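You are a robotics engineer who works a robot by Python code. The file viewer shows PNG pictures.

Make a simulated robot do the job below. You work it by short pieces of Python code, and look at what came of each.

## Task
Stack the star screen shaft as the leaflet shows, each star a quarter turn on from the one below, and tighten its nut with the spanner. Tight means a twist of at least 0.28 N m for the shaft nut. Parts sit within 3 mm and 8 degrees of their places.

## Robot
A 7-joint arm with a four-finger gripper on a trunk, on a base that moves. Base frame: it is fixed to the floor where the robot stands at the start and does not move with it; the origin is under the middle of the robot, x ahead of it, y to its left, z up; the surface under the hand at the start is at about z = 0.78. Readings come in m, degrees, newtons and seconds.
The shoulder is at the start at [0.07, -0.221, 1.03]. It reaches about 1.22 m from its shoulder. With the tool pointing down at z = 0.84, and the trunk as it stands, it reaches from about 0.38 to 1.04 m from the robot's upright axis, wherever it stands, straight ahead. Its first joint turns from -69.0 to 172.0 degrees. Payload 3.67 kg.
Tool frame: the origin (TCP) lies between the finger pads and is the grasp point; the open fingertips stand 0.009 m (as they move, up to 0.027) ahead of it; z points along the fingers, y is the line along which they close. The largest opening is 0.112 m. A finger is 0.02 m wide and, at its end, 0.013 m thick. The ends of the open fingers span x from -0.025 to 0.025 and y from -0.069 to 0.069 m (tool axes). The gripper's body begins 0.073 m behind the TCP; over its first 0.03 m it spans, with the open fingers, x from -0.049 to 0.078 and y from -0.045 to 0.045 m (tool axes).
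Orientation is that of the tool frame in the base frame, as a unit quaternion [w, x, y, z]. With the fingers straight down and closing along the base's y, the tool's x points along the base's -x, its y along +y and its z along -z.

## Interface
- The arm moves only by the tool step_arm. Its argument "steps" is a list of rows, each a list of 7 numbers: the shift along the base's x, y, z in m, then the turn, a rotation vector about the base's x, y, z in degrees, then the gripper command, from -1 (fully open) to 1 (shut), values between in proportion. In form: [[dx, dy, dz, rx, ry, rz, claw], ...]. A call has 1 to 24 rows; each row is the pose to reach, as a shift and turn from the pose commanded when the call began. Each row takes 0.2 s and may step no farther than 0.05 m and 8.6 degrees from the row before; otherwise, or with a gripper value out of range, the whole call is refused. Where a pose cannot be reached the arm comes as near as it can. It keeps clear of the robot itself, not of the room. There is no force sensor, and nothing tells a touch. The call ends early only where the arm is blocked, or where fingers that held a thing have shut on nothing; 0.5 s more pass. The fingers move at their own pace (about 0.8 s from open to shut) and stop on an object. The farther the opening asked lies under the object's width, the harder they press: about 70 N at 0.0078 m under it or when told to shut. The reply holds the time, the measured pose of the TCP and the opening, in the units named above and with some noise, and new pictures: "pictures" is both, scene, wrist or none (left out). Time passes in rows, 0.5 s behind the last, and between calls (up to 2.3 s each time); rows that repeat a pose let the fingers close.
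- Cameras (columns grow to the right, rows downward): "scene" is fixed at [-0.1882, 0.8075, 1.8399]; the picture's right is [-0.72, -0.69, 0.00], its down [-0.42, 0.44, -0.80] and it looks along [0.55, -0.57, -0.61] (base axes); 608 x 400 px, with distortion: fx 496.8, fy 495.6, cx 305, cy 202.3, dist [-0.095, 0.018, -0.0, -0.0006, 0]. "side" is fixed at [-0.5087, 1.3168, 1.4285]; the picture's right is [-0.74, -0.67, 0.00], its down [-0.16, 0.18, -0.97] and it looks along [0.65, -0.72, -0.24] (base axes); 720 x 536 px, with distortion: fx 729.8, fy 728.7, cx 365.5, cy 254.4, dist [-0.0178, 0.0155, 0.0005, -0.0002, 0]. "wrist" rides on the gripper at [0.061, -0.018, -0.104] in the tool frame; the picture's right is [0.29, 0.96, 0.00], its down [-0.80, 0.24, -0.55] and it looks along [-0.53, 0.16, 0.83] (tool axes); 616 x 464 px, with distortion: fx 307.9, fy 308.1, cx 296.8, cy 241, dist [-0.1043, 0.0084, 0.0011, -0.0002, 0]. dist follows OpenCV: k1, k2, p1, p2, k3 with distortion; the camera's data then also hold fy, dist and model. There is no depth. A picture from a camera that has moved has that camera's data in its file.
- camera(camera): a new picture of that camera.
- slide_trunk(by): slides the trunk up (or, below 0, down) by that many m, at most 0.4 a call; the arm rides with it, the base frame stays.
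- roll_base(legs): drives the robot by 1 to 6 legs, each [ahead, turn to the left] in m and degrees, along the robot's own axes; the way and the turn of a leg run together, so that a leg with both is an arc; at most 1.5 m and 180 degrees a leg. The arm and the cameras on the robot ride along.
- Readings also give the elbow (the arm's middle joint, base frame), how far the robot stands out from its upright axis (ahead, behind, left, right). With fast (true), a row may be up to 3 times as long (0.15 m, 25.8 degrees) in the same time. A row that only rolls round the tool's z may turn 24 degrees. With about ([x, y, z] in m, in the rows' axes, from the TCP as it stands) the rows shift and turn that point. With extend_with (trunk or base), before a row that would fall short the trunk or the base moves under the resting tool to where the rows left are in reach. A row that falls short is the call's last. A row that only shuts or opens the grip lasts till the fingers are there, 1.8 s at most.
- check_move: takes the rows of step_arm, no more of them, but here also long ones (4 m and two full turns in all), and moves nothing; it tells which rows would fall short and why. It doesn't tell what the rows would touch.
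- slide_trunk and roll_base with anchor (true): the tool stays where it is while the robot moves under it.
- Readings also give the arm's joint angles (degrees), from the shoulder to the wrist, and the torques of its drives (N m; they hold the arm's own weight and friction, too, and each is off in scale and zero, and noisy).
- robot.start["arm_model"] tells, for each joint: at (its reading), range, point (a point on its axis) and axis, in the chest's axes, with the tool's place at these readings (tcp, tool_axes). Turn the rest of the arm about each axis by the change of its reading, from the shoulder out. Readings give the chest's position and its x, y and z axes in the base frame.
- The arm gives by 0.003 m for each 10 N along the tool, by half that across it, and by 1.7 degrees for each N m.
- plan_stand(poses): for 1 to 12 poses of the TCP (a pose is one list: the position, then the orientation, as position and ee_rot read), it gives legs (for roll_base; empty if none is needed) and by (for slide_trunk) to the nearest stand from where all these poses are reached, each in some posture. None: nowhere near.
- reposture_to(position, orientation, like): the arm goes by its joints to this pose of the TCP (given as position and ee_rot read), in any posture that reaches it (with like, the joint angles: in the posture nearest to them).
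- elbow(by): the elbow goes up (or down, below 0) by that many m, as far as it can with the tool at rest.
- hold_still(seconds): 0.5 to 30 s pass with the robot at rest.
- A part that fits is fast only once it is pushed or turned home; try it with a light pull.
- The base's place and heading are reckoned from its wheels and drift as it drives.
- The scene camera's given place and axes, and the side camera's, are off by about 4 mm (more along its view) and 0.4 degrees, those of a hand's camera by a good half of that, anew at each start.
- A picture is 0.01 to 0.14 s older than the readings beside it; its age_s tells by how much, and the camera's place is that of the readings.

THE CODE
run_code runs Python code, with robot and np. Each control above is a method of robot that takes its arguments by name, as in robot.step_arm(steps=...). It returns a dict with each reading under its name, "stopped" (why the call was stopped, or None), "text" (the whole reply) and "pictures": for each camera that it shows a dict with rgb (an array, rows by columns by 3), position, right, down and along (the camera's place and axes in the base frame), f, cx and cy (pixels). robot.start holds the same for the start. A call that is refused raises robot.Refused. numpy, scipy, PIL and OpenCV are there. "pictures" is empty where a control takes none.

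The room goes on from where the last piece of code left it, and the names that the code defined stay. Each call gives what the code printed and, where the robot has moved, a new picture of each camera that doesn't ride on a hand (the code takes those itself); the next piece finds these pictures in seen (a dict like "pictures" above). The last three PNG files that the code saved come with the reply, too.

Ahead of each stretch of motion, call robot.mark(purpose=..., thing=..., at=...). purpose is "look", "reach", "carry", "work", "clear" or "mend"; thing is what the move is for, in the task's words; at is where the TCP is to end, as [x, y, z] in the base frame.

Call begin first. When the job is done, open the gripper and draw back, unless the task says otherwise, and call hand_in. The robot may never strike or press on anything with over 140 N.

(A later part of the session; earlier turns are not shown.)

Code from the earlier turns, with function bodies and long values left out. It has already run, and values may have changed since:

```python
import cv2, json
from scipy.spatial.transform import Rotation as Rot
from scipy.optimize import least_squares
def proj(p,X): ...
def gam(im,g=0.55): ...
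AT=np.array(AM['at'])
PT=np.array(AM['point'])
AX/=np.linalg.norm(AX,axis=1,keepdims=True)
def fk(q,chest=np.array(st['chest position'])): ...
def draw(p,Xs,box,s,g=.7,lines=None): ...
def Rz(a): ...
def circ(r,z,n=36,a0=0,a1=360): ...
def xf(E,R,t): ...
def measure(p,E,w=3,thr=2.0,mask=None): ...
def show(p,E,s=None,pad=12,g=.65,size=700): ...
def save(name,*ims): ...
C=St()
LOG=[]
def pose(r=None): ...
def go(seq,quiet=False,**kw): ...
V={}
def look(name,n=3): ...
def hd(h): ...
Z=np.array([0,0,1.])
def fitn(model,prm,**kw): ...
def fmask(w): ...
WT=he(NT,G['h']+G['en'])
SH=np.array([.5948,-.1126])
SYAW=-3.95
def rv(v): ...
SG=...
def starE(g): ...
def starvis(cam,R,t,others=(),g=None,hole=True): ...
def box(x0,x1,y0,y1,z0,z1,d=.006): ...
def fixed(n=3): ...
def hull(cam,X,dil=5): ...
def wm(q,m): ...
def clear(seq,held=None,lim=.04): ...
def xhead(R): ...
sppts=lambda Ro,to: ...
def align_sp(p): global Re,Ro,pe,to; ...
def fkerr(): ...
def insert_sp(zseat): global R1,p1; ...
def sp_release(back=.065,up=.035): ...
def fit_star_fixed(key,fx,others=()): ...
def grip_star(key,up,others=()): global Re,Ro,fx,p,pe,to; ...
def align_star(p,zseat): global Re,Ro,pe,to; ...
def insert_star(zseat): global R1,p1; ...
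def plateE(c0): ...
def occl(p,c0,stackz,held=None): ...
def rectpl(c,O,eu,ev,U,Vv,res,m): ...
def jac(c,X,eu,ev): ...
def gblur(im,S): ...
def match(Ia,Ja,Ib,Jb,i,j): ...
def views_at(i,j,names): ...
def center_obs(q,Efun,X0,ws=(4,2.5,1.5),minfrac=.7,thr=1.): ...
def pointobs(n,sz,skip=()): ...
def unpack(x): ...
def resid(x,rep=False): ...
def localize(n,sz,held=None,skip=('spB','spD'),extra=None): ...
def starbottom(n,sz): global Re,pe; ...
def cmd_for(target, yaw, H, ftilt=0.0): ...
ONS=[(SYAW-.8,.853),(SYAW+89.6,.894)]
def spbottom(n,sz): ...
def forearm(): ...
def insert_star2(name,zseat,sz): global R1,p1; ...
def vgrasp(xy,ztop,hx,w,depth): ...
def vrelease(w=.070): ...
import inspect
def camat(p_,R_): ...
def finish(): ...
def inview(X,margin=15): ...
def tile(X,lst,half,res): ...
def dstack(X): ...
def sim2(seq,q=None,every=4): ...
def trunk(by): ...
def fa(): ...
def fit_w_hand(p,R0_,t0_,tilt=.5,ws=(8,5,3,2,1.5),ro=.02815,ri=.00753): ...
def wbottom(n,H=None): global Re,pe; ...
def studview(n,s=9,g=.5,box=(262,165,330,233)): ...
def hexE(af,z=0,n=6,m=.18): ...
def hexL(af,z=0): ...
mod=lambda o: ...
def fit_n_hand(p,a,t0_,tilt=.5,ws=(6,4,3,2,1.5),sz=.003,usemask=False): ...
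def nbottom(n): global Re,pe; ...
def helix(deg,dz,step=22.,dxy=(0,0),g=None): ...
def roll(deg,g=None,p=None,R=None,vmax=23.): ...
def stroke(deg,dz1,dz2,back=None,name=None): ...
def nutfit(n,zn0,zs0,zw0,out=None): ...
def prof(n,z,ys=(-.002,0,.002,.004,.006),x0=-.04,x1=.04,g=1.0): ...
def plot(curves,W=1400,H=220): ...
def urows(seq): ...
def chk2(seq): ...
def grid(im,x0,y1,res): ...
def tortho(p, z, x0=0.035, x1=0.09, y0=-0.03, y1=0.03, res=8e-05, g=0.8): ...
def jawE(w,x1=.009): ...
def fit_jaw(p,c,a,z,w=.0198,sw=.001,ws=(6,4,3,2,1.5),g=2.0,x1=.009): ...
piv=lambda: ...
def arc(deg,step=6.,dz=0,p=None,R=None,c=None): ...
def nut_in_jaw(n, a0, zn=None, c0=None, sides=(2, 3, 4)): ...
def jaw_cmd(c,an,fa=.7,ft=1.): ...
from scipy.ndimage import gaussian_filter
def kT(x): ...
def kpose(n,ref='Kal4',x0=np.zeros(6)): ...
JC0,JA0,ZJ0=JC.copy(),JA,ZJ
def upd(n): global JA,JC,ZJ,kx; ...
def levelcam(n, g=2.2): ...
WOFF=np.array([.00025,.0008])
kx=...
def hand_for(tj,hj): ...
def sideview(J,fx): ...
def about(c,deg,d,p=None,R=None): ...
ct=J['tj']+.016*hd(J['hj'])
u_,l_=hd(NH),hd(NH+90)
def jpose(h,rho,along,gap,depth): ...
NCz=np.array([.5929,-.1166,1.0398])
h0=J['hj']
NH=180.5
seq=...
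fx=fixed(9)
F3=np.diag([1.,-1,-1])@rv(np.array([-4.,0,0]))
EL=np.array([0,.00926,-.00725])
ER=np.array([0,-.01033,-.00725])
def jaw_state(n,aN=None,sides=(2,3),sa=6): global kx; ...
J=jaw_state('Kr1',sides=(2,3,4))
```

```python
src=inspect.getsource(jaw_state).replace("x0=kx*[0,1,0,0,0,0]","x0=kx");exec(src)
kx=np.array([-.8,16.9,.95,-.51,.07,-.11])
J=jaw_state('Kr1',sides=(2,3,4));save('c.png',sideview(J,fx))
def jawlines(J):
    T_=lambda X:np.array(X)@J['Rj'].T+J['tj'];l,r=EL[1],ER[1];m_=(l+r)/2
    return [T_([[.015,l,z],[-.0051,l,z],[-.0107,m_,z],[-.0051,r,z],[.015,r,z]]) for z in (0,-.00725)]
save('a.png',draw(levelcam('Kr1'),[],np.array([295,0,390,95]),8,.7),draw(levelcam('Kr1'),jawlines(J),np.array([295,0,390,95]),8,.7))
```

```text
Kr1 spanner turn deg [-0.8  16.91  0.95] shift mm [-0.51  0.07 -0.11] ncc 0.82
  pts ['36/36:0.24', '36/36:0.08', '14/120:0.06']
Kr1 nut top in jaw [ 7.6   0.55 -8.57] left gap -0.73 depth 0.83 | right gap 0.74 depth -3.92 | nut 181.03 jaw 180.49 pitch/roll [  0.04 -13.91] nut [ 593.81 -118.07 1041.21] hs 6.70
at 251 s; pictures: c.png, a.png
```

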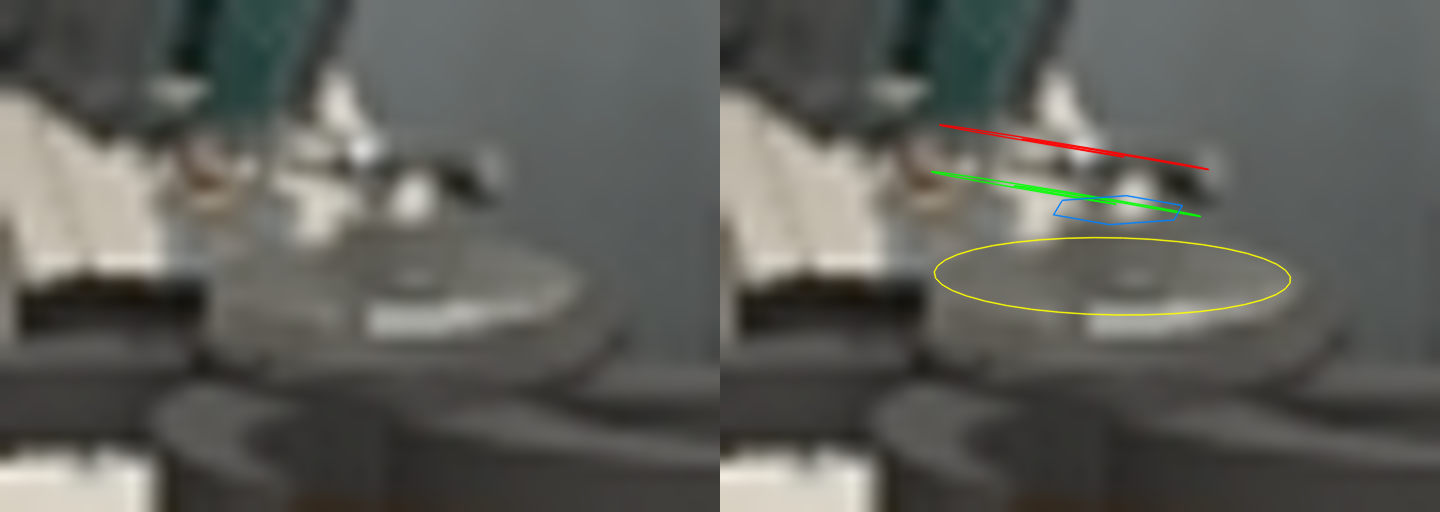

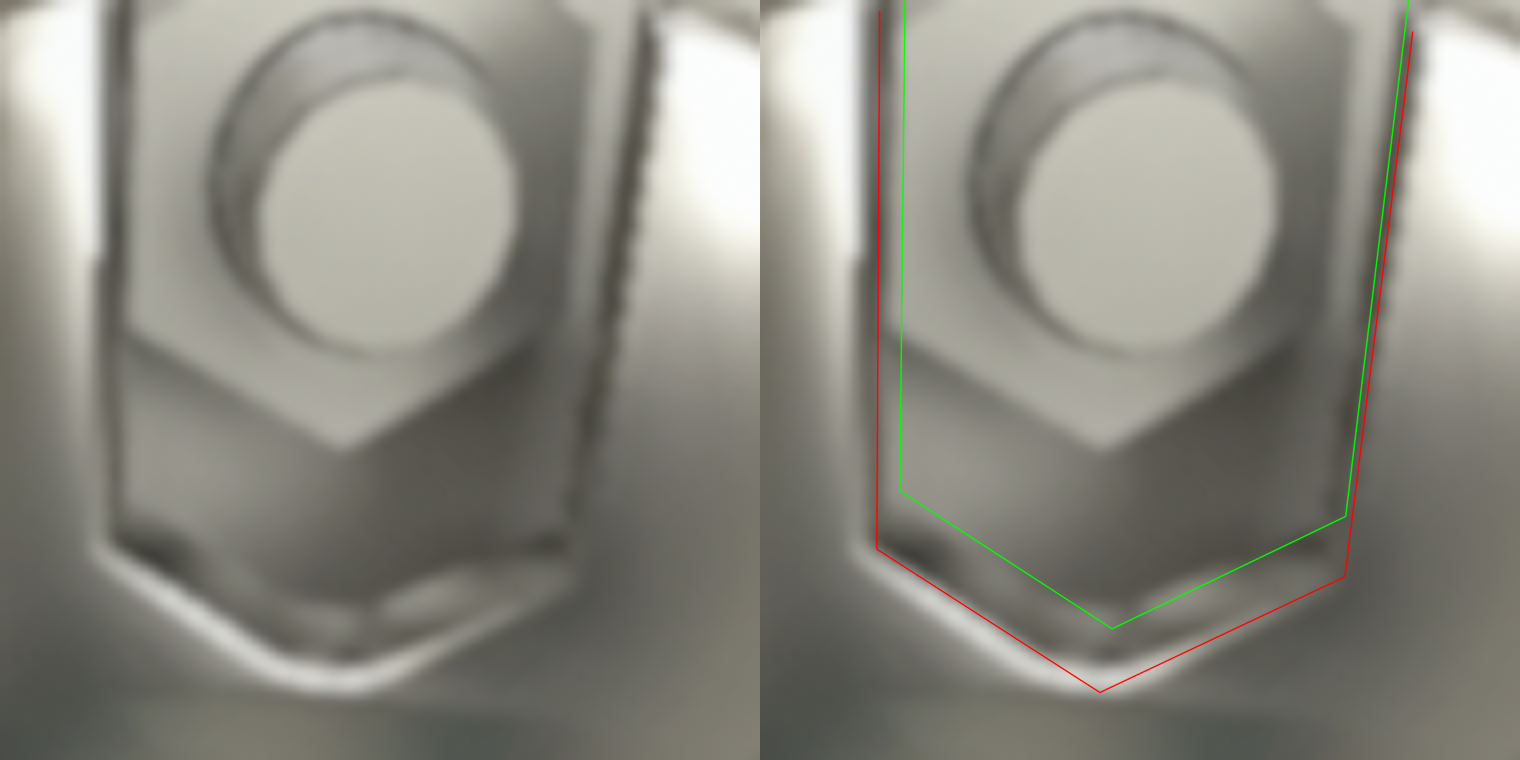

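```python
EL=np.array([0,.00965,-.00725]);ER=np.array([0,-.00995,-.00725]);NCz=np.array([.5936,-.1176,1.0398]);NH=181.
print((jpose(180.5,14,.0076,-.0003,-.0006)[0]-C.p)*1e3)
seq=[jpose(NH,12.5,.0075,.001,-.0006),jpose(NH,11,.0075,.0012,.001),jpose(NH,10,.0075,.0011,.0025)]
go(seq);p=look('Kr2',5);print(fkerr()*1e3);J=jaw_state('Kr2',sides=(2,3));
def jview(n,J): return np.hstack([draw(levelcam(n),[],np.array([295,0,390,95]),8,.7),draw(levelcam(n),jawlines(J)+[hexL(.019)@Rz(J['a']).T+J['c']],np.array([295,0,390,95]),8,.7)])
save('a.png',jview('Kr2',J));fx=fixed(9);save('c.png',sideview(J,fx))
```

```text
[-0.22292115  0.45795371  0.16814959]
t 252.0 p [ 0.6575 -0.1319  1.0707] err mm [-0.4  2.6  1.1] deg [ 0.06  0.13 -0.06] w 0.0227
  q [114.6, 46.5, 71.7, 123.2, 88.7, 76.6, -87.2] tau [34.07, -7.58, 14.94, -6.69, -0.4, -0.33, 0.07] elb [0.4239, -0.572, 1.3487] chest [0.0013, -0.0011, 1.2001]
[0.18625908 3.55908361 0.43747995]
Kr2 spanner turn deg [-0.79 16.92  0.95] shift mm [-0.5   0.07 -0.11] ncc 0.82
  pts ['36/36:0.23', '22/24:0.09', '15/120:0.04']
Kr2 nut top in jaw [ 7.37 -2.43 -6.61] left gap 2.28 depth 2.73 | right gap -1.98 depth -0.67 | nut 180.81 jaw 181.00 pitch/roll [ 0.02 -9.95] nut [ 593.71 -116.41 1040.05] hs 6.47
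at 252 s; pictures: scene, side, a.png, c.png
```

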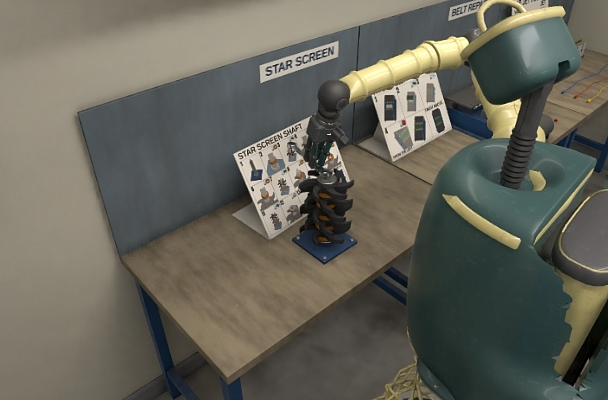

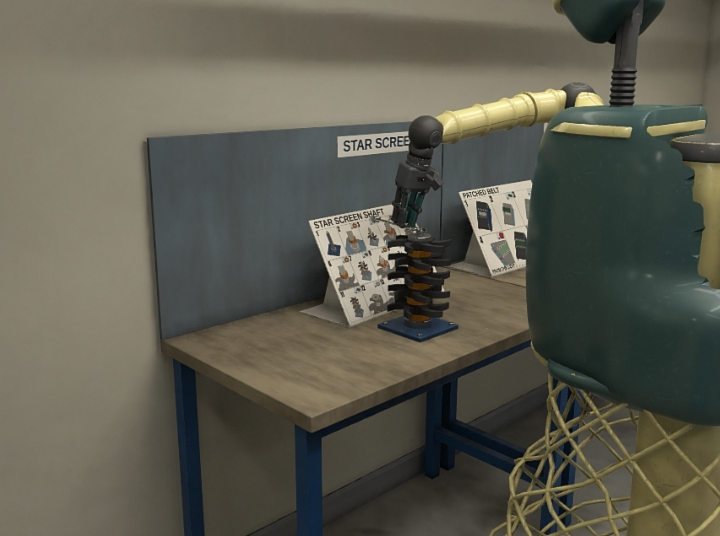

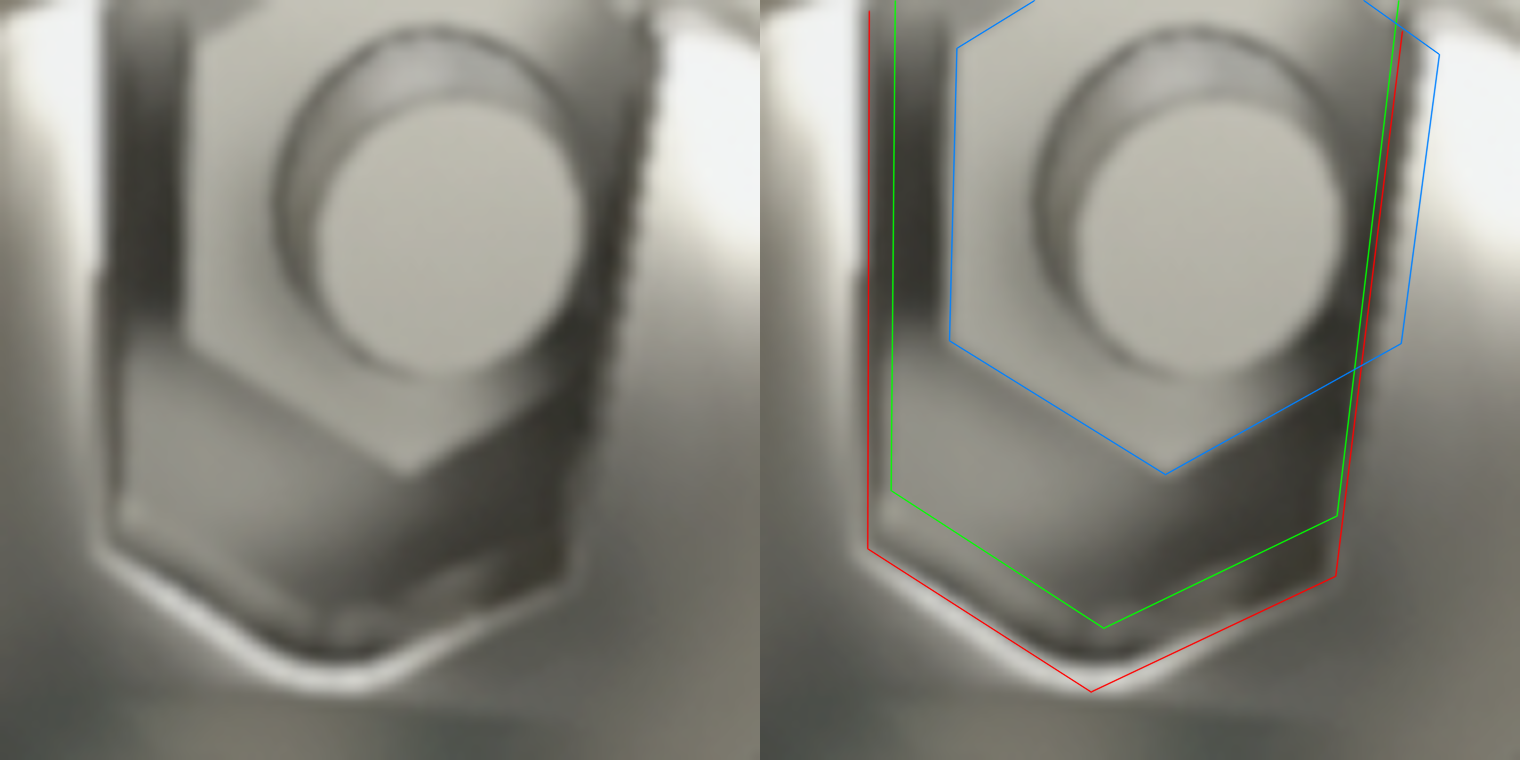

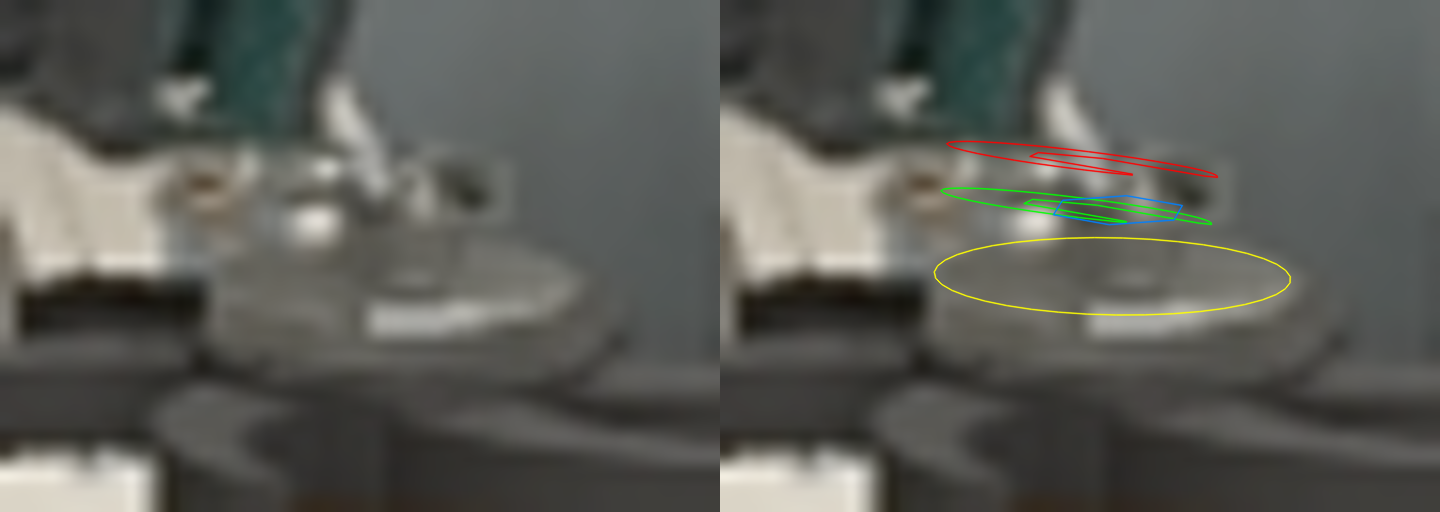

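```python
NCz=np.array([.5936,-.1164,1.0400]);NH=180.9
go([jpose(NH,10,.0075,.0005,.0025),jpose(NH,10,.0075,-.0006,.0025)]);p=look('Kr3',5);print(fkerr()*1e3);J=jaw_state('Kr3');ims=[jview('Kr3',J)]
if -.35<J['el'][1]*1e3-9.5<.35:
    go([jpose(NH,r_,a_,-.0006,d_) for r_,a_,d_ in ((7,.0075,.0021),(3.5,.0072,.0021),(0,.0068,.0028))]);p=look('Kr4',5);print(fkerr()*1e3);J=jaw_state('Kr4');ims.append(jview('Kr4',J))
save('a.png',ims[0]);save('b.png',ims[-1]);fx=fixed(9);save('c.png',sideview(J,fx))
```

```text
t 252.6 p [ 0.6581 -0.1286  1.0698] err mm [ 0.2  3.1 -0. ] deg [-0.18  0.18  0.12] w 0.0227
  q [114.6, 46.2, 71.7, 123.0, 88.8, 76.6, -87.3] tau [31.81, -6.58, 16.35, -5.91, -0.44, -0.69, 0.14] elb [0.4252, -0.5725, 1.3539] chest [0.0011, -0.0015, 1.2001]
[0.9593709  2.38493496 0.40046224]
Kr3 spanner turn deg [-0.79 16.94  0.94] shift mm [-0.51  0.07 -0.11] ncc 0.81
  pts ['36/36:0.22', '24/24:0.02', '17/120:0.07']
Kr3 nut top in jaw [ 8.11 -0.33 -4.92] left gap -0.07 depth 4.03 | right gap 0.38 depth 0.62 | nut 180.56 jaw 180.91 pitch/roll [ 0.02 -9.95] nut [ 592.98 -115.9  1041.55] hs 6.37
t 253.5 p [ 0.6571 -0.1227  1.0707] err mm [0.  3.3 0.4] deg [0.04 0.12 0.33] w 0.0227
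  q [116.8, 40.7, 69.2, 122.2, 87.8, 83.2, -85.7] tau [33.36, -6.36, 16.04, -6.85, -0.16, -1.2, 0.21] elb [0.4482, -0.5325, 1.3772] chest [0.0011, -0.001, 1.2001]
[0.51539756 3.05107281 1.58585323]
Kr4 spanner turn deg [-0.72 17.    0.94] shift mm [-0.51  0.07 -0.11] ncc 0.80
  pts ['36/36:0.20', '24/24:0.08', '21/120:0.08']
Kr4 nut top in jaw [ 7.23 -0.09 -3.61] left gap 0.24 depth 3.64 | right gap 0.36 depth 3.65 | nut 179.65 jaw 180.88 pitch/roll [0.07 0.05] nut [ 593.16 -115.55 1040.9 ] hs 6.22
at 254 s; pictures: scene, side, a.png, b.png, c.png
```

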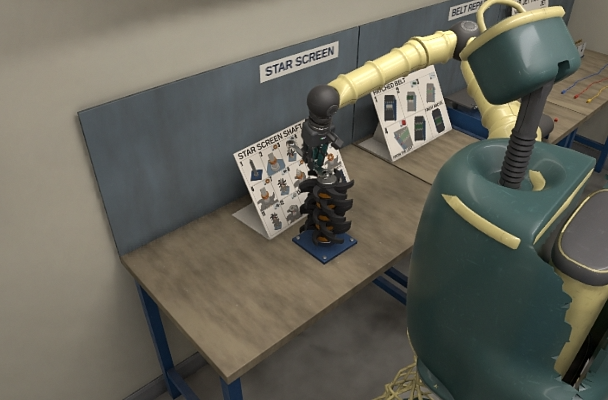

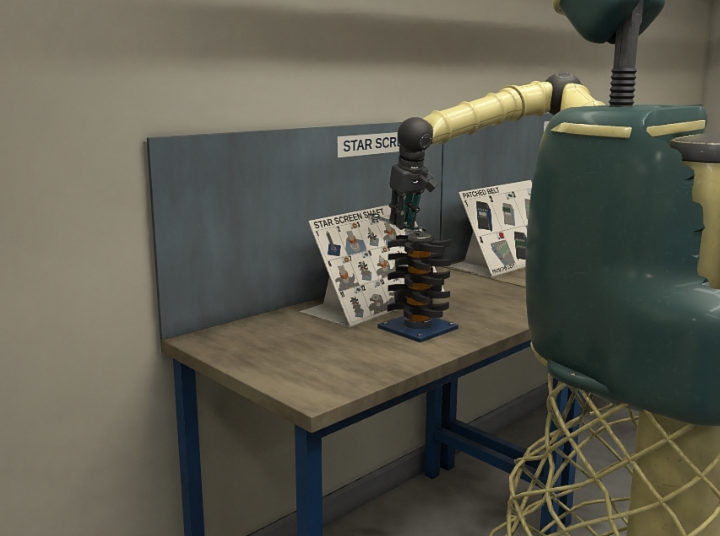

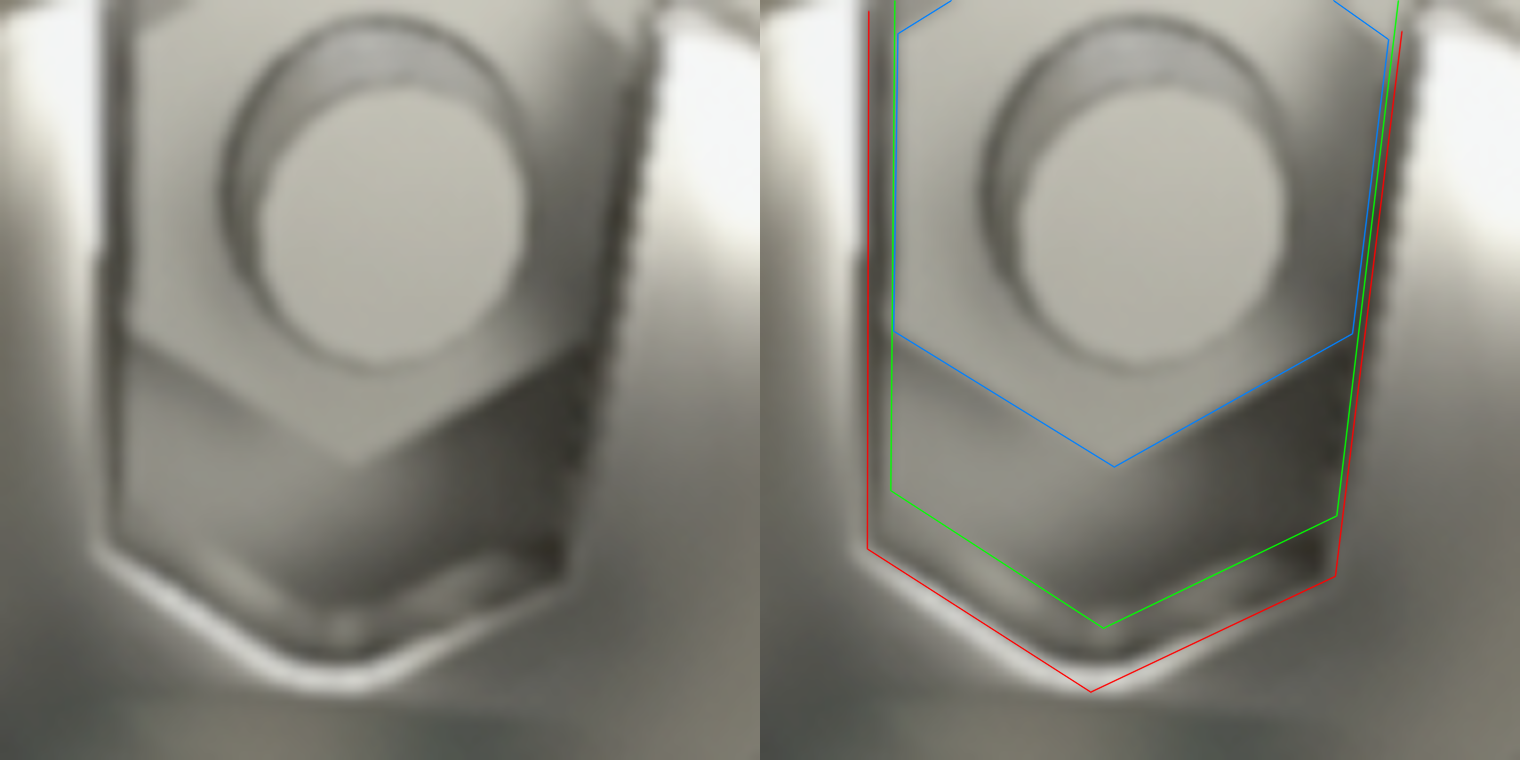

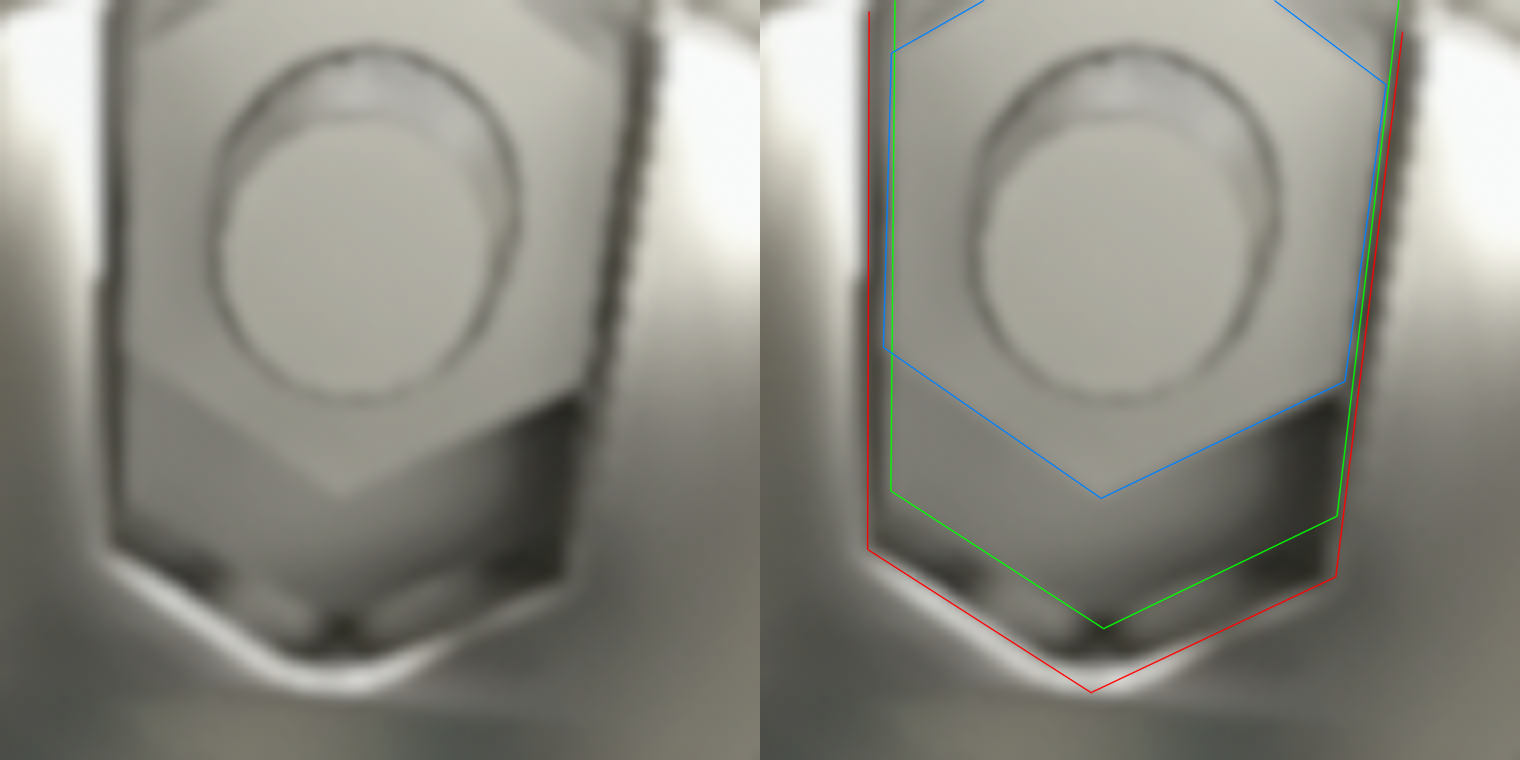

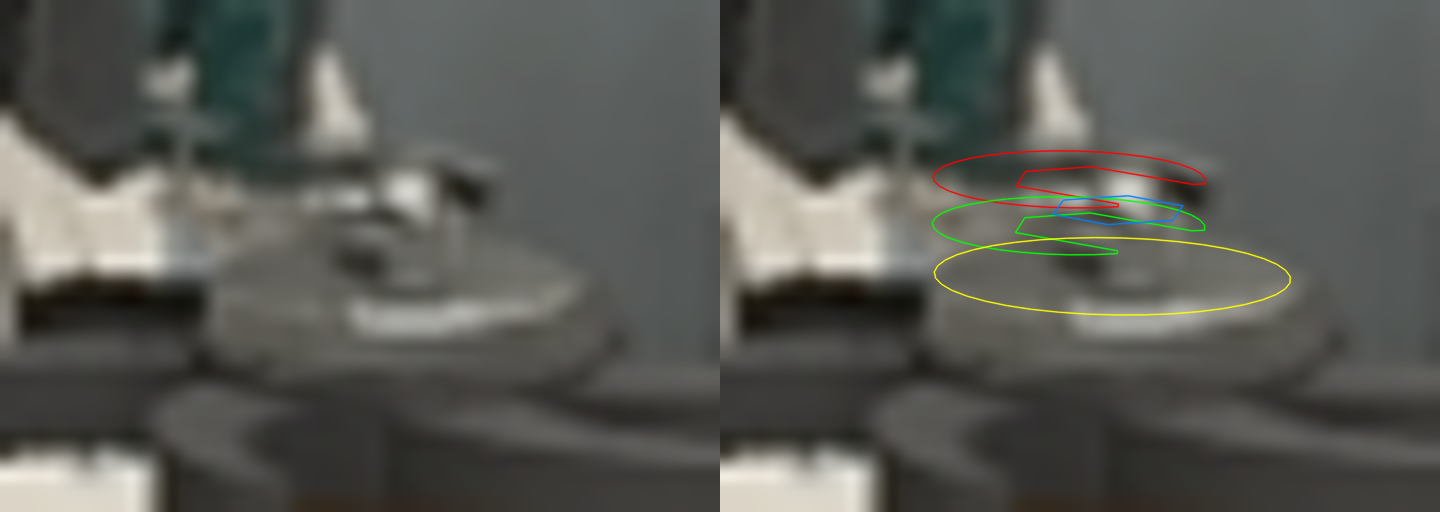

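```python
NCz=np.array([.5932,-.1166,1.0402]);NH=180.4
robot.mark(purpose='carry',thing='spanner',at=[float(a) for a in jpose(NH,0,.002,.0003,.008)[0]])
go([jpose(NH,0,a_,g_,d_) for a_,g_,d_ in ((.0056,0,.004),(.0038,.0002,.006),(.0022,.0003,.0078))]);p=look('Kr5',5);print(fkerr()*1e3);J=jaw_state('Kr5')
save('a.png',jview('Kr5',J));fx=fixed(9);save('c.png',sideview(J,fx))
```

```text
t 254.4 p [ 0.653  -0.1233  1.0653] err mm [ 1.   4.4 -0.2] deg [-0.03  0.15  0.1 ] w 0.0227
  q [116.5, 40.9, 68.8, 122.9, 87.3, 83.0, -84.4] tau [34.86, -5.83, 16.34, -6.7, -0.44, -0.08, 0.02] elb [0.4473, -0.5361, 1.372] chest [0.0011, -0.0012, 1.2001]
[ 1.08768766  2.96653382 -0.91331269]
Kr5 spanner turn deg [-0.76 17.01  0.93] shift mm [-0.5   0.07 -0.11] ncc 0.80
  pts ['24/36:0.25', '16/24:0.39', '30/120:0.30']
Kr5 nut top in jaw [ 4.61 -0.5   0.65] left gap 0.65 depth 7.90 | right gap -0.05 depth 7.89 | nut 180.27 jaw 180.42 pitch/roll [ 0.01 -0.03] nut [ 590.78 -116.28 1040.3 ] hs 7.00
at 254 s; pictures: scene, side, a.png, c.png
```

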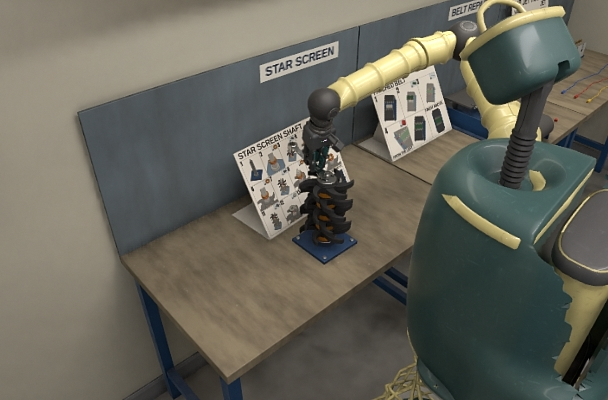

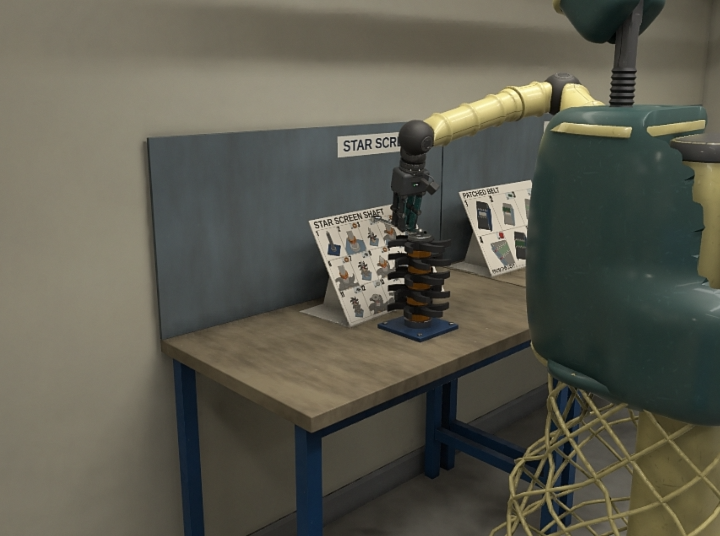

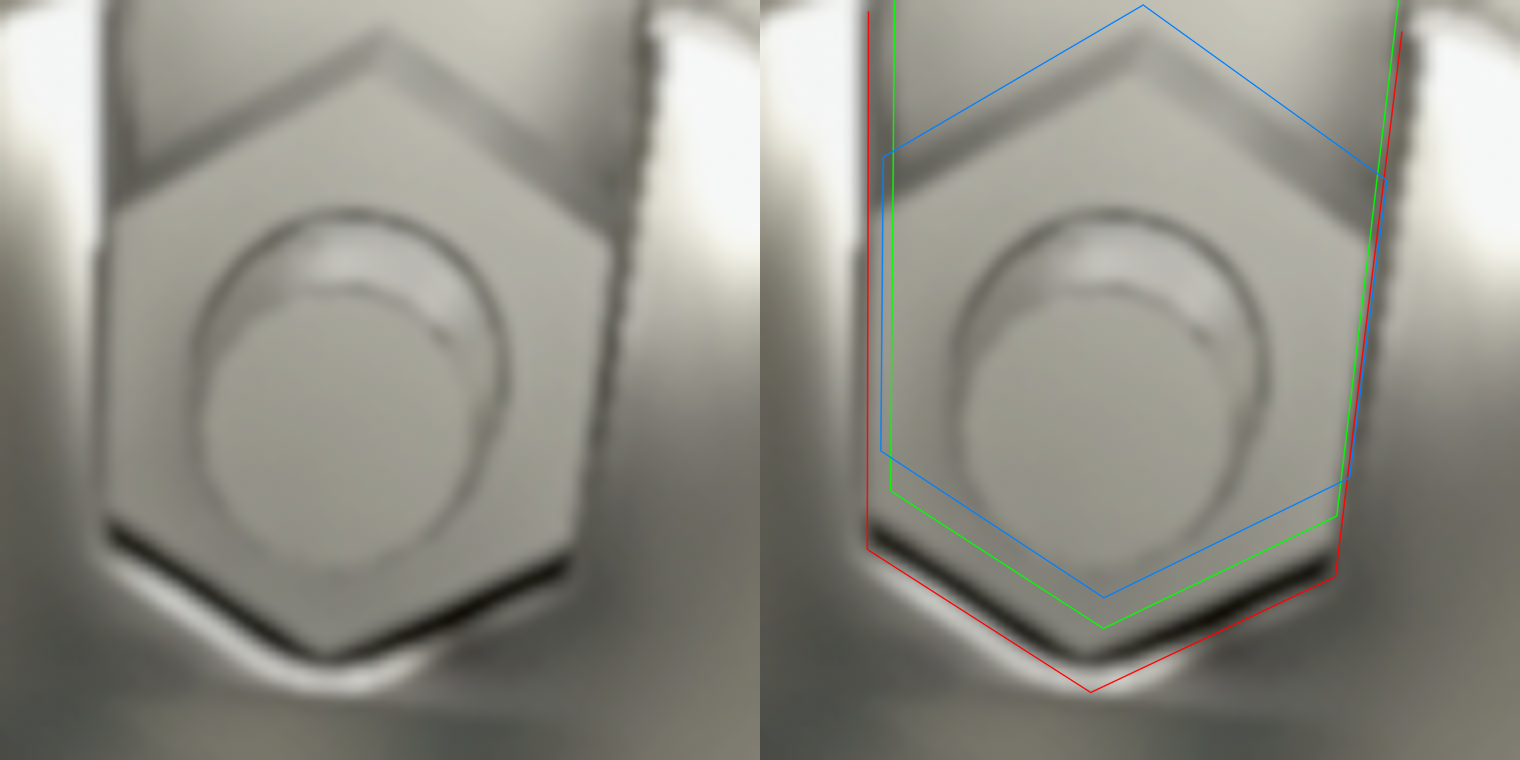

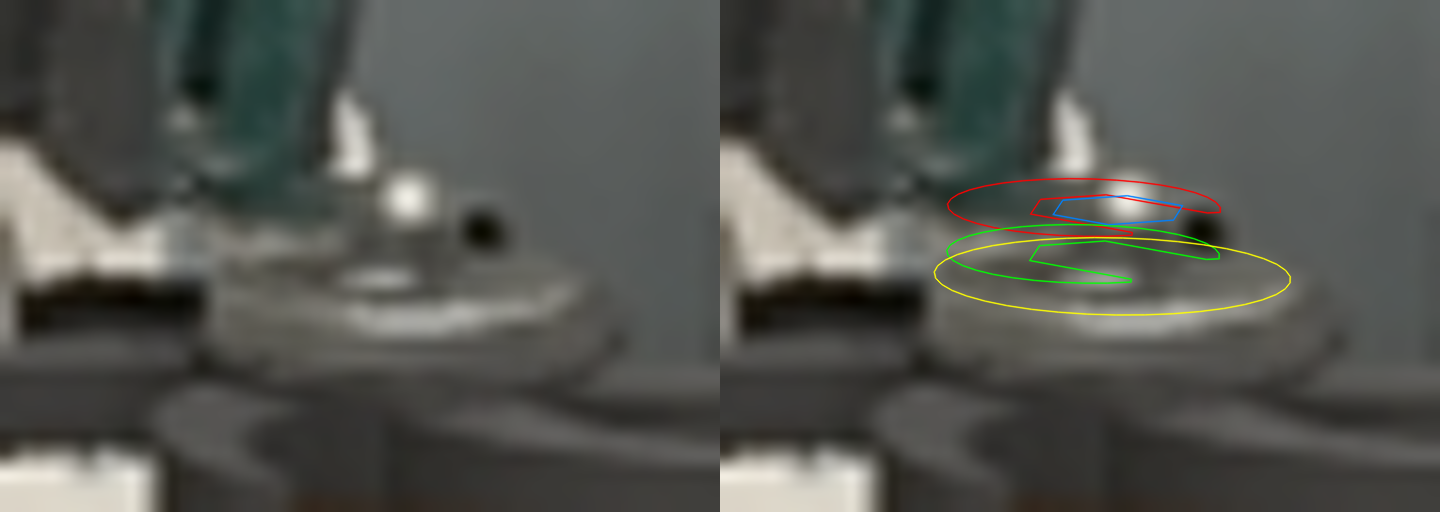

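```python
SR5,ST5=Rz(SYAW-.6),np.r_[SH,1.0196]
def starhead(n):
    p=V[n];q=levelcam(n,1.4);q['position']=q['position']+[.0016,.004,0]
    R_,t_=kT(kx);Rj=p['cR']@R_@Rz(JA0)@F3;tj=p['cp']+p['cR']@(R_@np.r_[JC0,ZJ0]+t_)+[.0016,.004,0]
    q['mask']=fmask(p['w'])|hull(WT|{'rgb':p['rgb']},box(-.1,.05,-.014,.014,.018,.026,.005)@R_.T+t_,9)|hull(q,circ(.036,1.03)[:,:3]+np.r_[SH,0],5)
    k,bk=starvis(q,SR5,ST5,[(Rz(y),np.r_[SH,z]) for y,z in ONS[:4]],hole=False);E=starE(SG)[0][k&~bk]
    mod=lambda o:[(q,xf(E,rv(o['r'])@SR5,ST5+o['t']))]
    import io,contextlib
    with contextlib.redirect_stdout(io.StringIO()) as f_: o=fitn(mod,dict(t=(np.zeros(3),.002),r=(np.zeros(3),[.15,.15,3])),ws=(7,4,2,1.5),thr=2.,quiet=True)
    return o['r'][2],o['t'],f_.getvalue().strip()
def nut_torque(r):
    # wrench about the vertical from the last three drives is noisy; report drive 7 and the pose lag
    return r['joint torques'][6]
AX_=np.array([.5931,-.1166,1.04]);SP=[];SPT=0
def mon(tag):
    global kx
    import io,contextlib
    p=look(tag,3);lag,t_,s_=starhead(tag)
    with contextlib.redirect_stdout(io.StringIO()): kx=kpose(tag,x0=kx)
    pm,Rm=pose();ez=Rot.from_matrix(Rm@C.R.T).as_rotvec(degrees=True)[2];r=C.last
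    fz=Rot.from_matrix(fk(np.array(r['joint angles']))[1]@C.R.T).as_rotvec(degrees=True)[2]
    SP.append(dict(a=SPT,lag=-lag,ez=ez,fz=fz,tau=np.array(r['joint torques']),kx=kx.copy(),q=np.array(r['joint angles']),t=t_))
    print('turned %.1f lag vis %.2f read %.2f fk %.2f'%(SPT,-lag,ez,fz),'tau',r['joint torques'],'in-hand',kx[:3].round(2),'shift',(-t_*1e3).round(1),s_,'w',r['gripper_width'],'q7',r['joint angles'][6]);return SP[-1]
def turn(deg,step=8.5):
    global SPT
    import io,contextlib
    s_=arc(-deg,step,0,c=AX_)
    with contextlib.redirect_stdout(io.StringIO()): go(s_)
    SPT+=deg;return mon('K%d'%len(SP))
mon('K0')
robot.mark(purpose='work',thing='shaft nut, with the spanner',at=[float(a) for a in arc(-34,34,0,c=AX_)[-1][0]])
turn(34,7)
save('a.png',gam(V['K0']['rgb'],.8),gam(V['K1']['rgb'],.8));save('b.png',*[draw(levelcam(n),[],np.array([295,0,390,95]),7,.7) for n in ('K0','K1')])
```

```text
turned 0.0 lag vis 0.44 read 0.10 fk 0.05 tau [34.86, -5.83, 16.34, -6.7, -0.44, -0.08, 0.02] in-hand [-0.76 17.02  0.92] shift [ 0.1  0.  -0.3] pts ['40/121:0.23'] w 0.0227 q7 -84.4
turned 34.0 lag vis -0.08 read -0.28 fk -0.23 tau [33.71, -5.07, 14.72, -4.68, 0.3, 1.33, -0.05] in-hand [-0.71 17.06  0.93] shift [-0.   0.  -1.2] pts ['50/122:0.25'] w 0.0227 q7 -53.7
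at 256 s; pictures: scene, side, a.png, b.png
```

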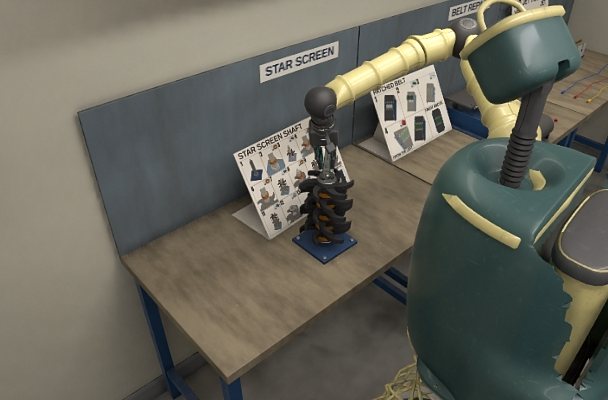

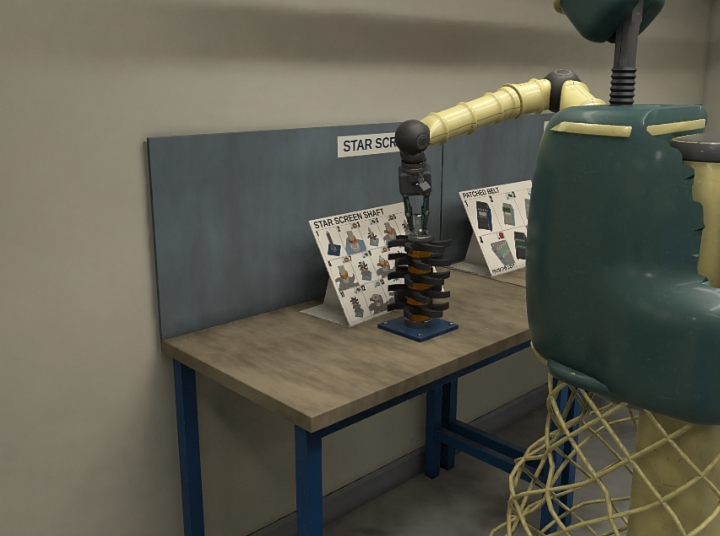

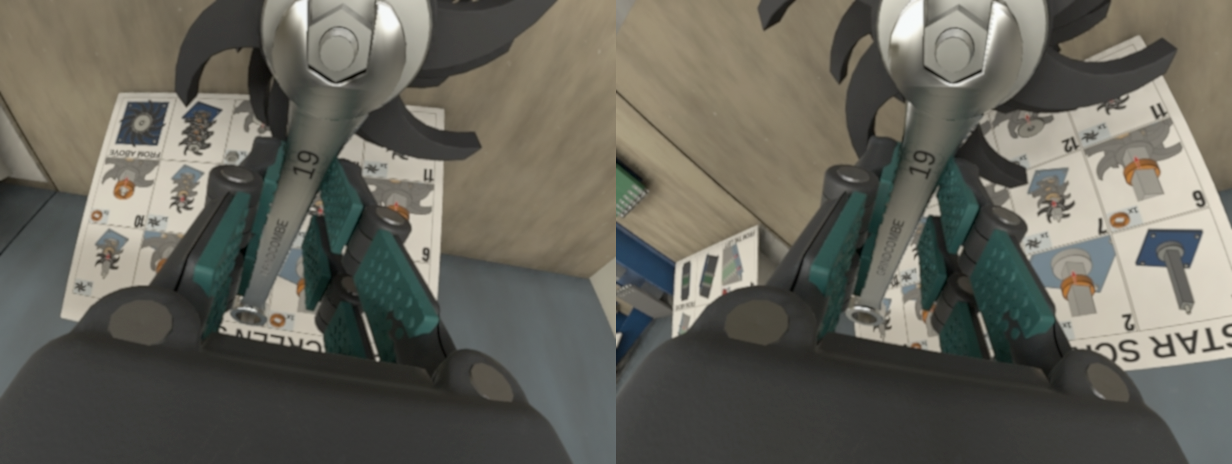

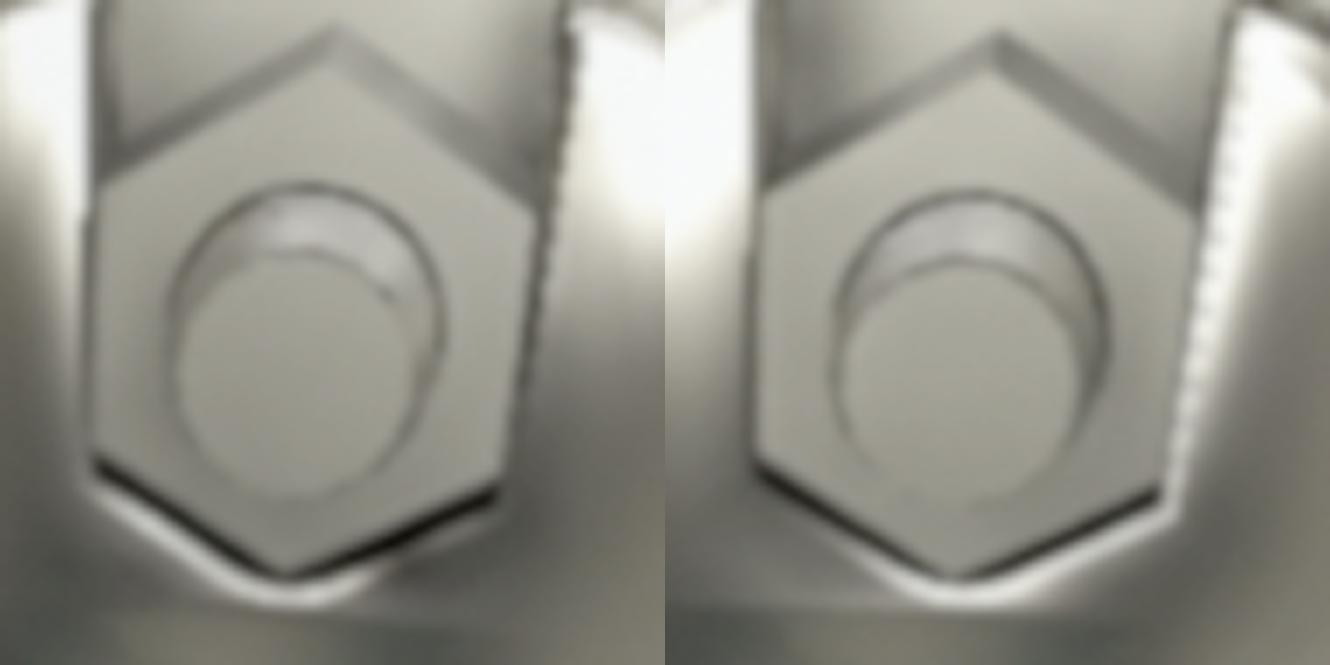

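```python
def frames(q):
    R=np.eye(3);t=np.zeros(3);pts=[];axs=[];Rs=[]
    for i in range(7):
        pts.append(R@PT[i]+t);axs.append(R@AX[i]);Ri=Rot.from_rotvec(AX[i]*np.radians(q[i]-AT[i])).as_matrix();t=t+R@(PT[i]-Ri@PT[i]);R=R@Ri;Rs.append((R,t))
    return np.array(pts),np.array(axs),Rs
def greg(q):
    # point masses: upper arm, elbow, forearm, wrist, hand, and the hand's side offsets
    pts,axs,Rs=frames(q);tcp,Rt=fk(q,np.zeros(3))[:2]
    M=[(2,(pts[1]+pts[3])/2),(3,pts[3]),(4,(pts[3]+pts[5])/2),(5,pts[5]),(6,tcp-.11*Rt[:,2])]
    Y=[[axs[i]@np.cross(x-pts[i],9.81*Z) if i<=k else 0 for i in range(7)] for k,x in M]
    Y+=[[axs[i]@np.cross(Rt[:,j]*.01,9.81*Z) for i in range(7)] for j in (0,1)]
    return np.array(Y).T
D=[(np.array(r['joint angles']),np.array(r['joint torques']),r['clock']) for r,_,_,_ in LOG if r['clock']<195 or 226<r['clock']<234]
Y=np.array([greg(q) for q,t_,c_ in D]);TAU=np.array([t_ for q,t_,c_ in D]);SG_=np.array([1.3,1.3,1.,1.,.35,.35,.12])
def fg(x):
    r_=((Y@x[:7])*x[7:14]+x[14:21]-TAU)/SG_;r_=r_.ravel();return np.r_[np.sign(r_)*np.sqrt(4*np.log1p(r_**2/4)),(x[7:14]-1)/.06,x[14:]/[1,1,1,1,.5,.5,.3],x[:7]/5]
og=least_squares(fg,np.r_[1,1,1,1,1,0,0,np.ones(7),np.zeros(7)]);GX=og.x;print(len(D),GX.round(2))
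res=TAU-((Y@GX[:7])*GX[7:14]+GX[14:]);SG_=1.48*np.median(abs(res),0);print(SG_.round(2))
def wrench(q,tau,m=.15):
    pts,axs,_=frames(q);tcp,Rt=fk(q,np.zeros(3))[:2];R_,t_=kT(kx)
    com=tcp+Rt@(R_@np.array([-.02,0,.023])+t_);nut=tcp+Rt@(R_@np.r_[JC0+[.002,0],.023]+t_)
    r_=(tau-GX[14:])/GX[7:14]-greg(q)@GX[:7]-np.array([axs[i]@np.cross(com-pts[i],9.81*m*Z) for i in range(7)])
    A_=np.c_[np.cross(axs,nut-pts),-axs[:,2]]/SG_[:,None];P_=np.diag([1/15,1/15,1/3,1/5]);H_=A_.T@A_+P_**2
    return np.linalg.solve(H_,A_.T@(r_/SG_)),np.sqrt(np.diag(np.linalg.inv(H_)))
for r,_,_,_ in LOG:
    if r['clock']>235: w_,s_=wrench(np.array(r['joint angles']),np.array(r['joint torques']));print(r['clock'],w_.round(2))
print(s_)
print([robot.camera(camera='side').get('joint torques') for i in range(2)])
```

```text
81 [ 1.96  3.94  0.75  1.66  1.52 -0.21  0.08  0.9   1.08  0.96  1.02  1.    1.03  1.   -1.84  0.07 -1.29 -1.12 -0.04 -0.37  0.12]
[0.99 1.04 0.78 0.77 0.16 0.22 0.1 ]
235.5 [ 0.27 -0.5  -1.75 -0.08]
238.7 [-0.44 -0.65  0.61  0.1 ]
240.1 [-1.24 -1.06  0.95 -0.07]
241.0 [-0.07 -0.74  0.01 -0.08]
242.0 [-1.14  0.54 -0.99 -0.11]
242.8 [-1.05 -0.46  0.09 -0.05]
243.1 [ 0.11  0.6  -0.46 -0.01]
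243.6 [ 0.85 -0.22 -0.2  -0.03]
244.5 [-1.01 -0.91 -0.5  -0.02]
245.3 [-0.12 -0.76 -1.88 -0.03]
246.9 [-0.11 -0.08  0.38  0.  ]
247.8 [-0.6  -0.83 -1.26  0.18]
248.6 [-6.89  2.21 -2.32  0.11]
249.3 [-3.33  1.96  0.68 -0.01]
251.1 [-0.13 -1.58 -0.32 -0.15]
252.0 [-0.21 -0.84  0.37  0.02]
252.6 [ 0.13  0.7  -0.64 -0.02]
253.5 [-0.41  3.74 -0.64 -0.13]
254.4 [-0.43 -0.05  2.15 -0.08]
255.9 [-3.74 -3.49  1.19  0.17]
[0.62204405 0.78375129 1.19126422 0.10570382]
[None, None]
at 256 s; pictures: none, as the robot has not moved
```

```python
def turn(deg,step=8.55,trim=True):
    global SPT,AX_
    import io,contextlib
    w_=wrench(np.array(C.last['joint angles']),np.array(C.last['joint torques']))[0]
    d_=np.r_[np.clip(-w_[:2]*.00011,-.0006,.0006),0]*(trim and np.linalg.norm(w_[:2])>2)
    s_=arc(-deg,step,-deg/360*.00175,c=AX_);s_=[(a+d_*(i+1)/len(s_),b,c) for i,(a,b,c) in enumerate(s_)];AX_=AX_+d_
    with contextlib.redirect_stdout(io.StringIO()): go(s_)
    SPT+=deg;m_=mon('K%d'%len(SP));m_['w']=wrench(m_['q'],m_['tau'])[0];print('     force, twist',m_['w'].round(2),'axis',(AX_[:2]*1e3).round(1));return m_
robot.mark(purpose='work',thing='shaft nut, with the spanner',at=[float(a) for a in arc(-85,85,0,c=AX_)[-1][0]])
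for i in range(10):
    m_=turn(8.5)
    if m_['w'][3]>.38 or (m_['fz']+m_['ez'])/2>.65 or abs(m_['kx'][1]-17)>1.5: break
n='K%d'%(len(SP)-1);save('a.png',gam(V[n]['rgb'],.8));save('b.png',*[draw(levelcam(n_),[],np.array([295,0,390,95]),7,.7) for n_ in ('K%d'%(len(SP)-2),n)])
```

```text
turned 42.5 lag vis 0.52 read 0.29 fk 0.21 tau [33.72, -6.88, 14.89, -5.83, -0.44, 0.57, 0.05] in-hand [-0.71 17.06  0.92] shift [-0.2 -0.6 -0.9] pts ['58/122:0.22'] w 0.0227 q7 -46.3
     force, twist [-0.   -1.14 -0.14 -0.06] axis [ 593.5 -116.2]
turned 51.0 lag vis 0.85 read 0.01 fk -0.04 tau [33.85, -5.63, 14.96, -5.69, -0.18, 0.42, 0.04] in-hand [-0.72 17.06  0.94] shift [ 0.  -0.4 -0.3] pts ['44/120:0.27'] w 0.0227 q7 -38.4
     force, twist [-0.46 -0.64  0.12 -0.05] axis [ 593.5 -116.2]
turned 59.5 lag vis 0.56 read 0.33 fk 0.34 tau [35.17, -6.05, 15.73, -7.5, -0.81, -0.11, 0.26] in-hand [-0.68 17.03  0.9 ] shift [-0.2 -0.5 -0.3] pts ['42/122:0.31'] w 0.0227 q7 -31.4
     force, twist [ 3.23  0.77  0.9  -0.09] axis [ 593.5 -116.2]
turned 68.0 lag vis 1.20 read -0.02 fk 0.10 tau [34.3, -5.56, 14.01, -7.13, -0.31, 0.42, 0.11] in-hand [-0.67 16.95  0.82] shift [-0.  -0.8 -1.1] pts ['41/123:0.27'] w 0.0227 q7 -23.5
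     force, twist [ 1.03 -1.12 -0.16 -0.06] axis [ 593.2 -116.3]
turned 76.5 lag vis 0.42 read 0.06 fk 0.15 tau [33.52, -5.93, 15.66, -6.34, 0.19, 0.41, 0.09] in-hand [-0.68 17.01  0.71] shift [ 0.4 -0.9 -0.5] pts ['40/121:0.22'] w 0.0227 q7 -15.6
     force, twist [-0.44 -0.08  1.11  0.  ] axis [ 593.2 -116.3]
turned 85.0 lag vis 0.43 read 0.12 fk 0.04 tau [33.25, -6.34, 14.4, -6.33, 0.17, 0.62, 0.3] in-hand [-0.63 17.15  0.83] shift [ 0.5 -0.7 -0.2] pts ['45/121:0.26'] w 0.0227 q7 -7.6
     force, twist [-0.27 -1.16 -0.03  0.19] axis [ 593.2 -116.3]
turned 93.5 lag vis 0.51 read 0.10 fk 0.06 tau [33.4, -5.06, 13.4, -8.28, -0.18, 0.35, 0.07] in-hand [-0.5  17.17  1.01] shift [ 0.3 -1.  -0.3] pts ['46/123:0.26'] w 0.0227 q7 0.1
     force, twist [ 1.79 -1.31 -0.61 -0.16] axis [ 593.2 -116.3]
turned 102.0 lag vis 1.23 read 0.09 fk 0.00 tau [32.48, -7.02, 14.96, -7.24, -0.05, 0.04, 0.2] in-hand [-0.56 16.95  0.9 ] shift [ 0.1 -1.9 -0.7] pts ['54/123:0.24'] w 0.0227 q7 7.9
     force, twist [ 1.89  0.37 -0.54 -0.03] axis [ 593.  -116.2]
turned 110.5 lag vis 0.68 read 0.07 fk 0.10 tau [32.2, -7.84, 16.2, -7.49, 0.4, 0.56, -0.01] in-hand [-0.35 15.94  1.49] shift [ 0.2 -1.2 -0.6] pts ['46/119:0.22'] w 0.0227 q7 16.0
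     force, twist [ 0.15 -0.62  1.7  -0.16] axis [ 593.  -116.2]
turned 119.0 lag vis 0.41 read 0.25 fk 0.17 tau [32.44, -8.06, 16.04, -7.66, 0.52, 0.41, 0.15] in-hand [-0.61 16.8   1.19] shift [-0.4 -2.6 -0.1] pts ['38/120:0.25'] w 0.0227 q7 23.7
     force, twist [ 0.23 -0.43  1.97  0.01] axis [ 593.  -116.2]
at 262 s; pictures: scene, side, a.png, b.png
```

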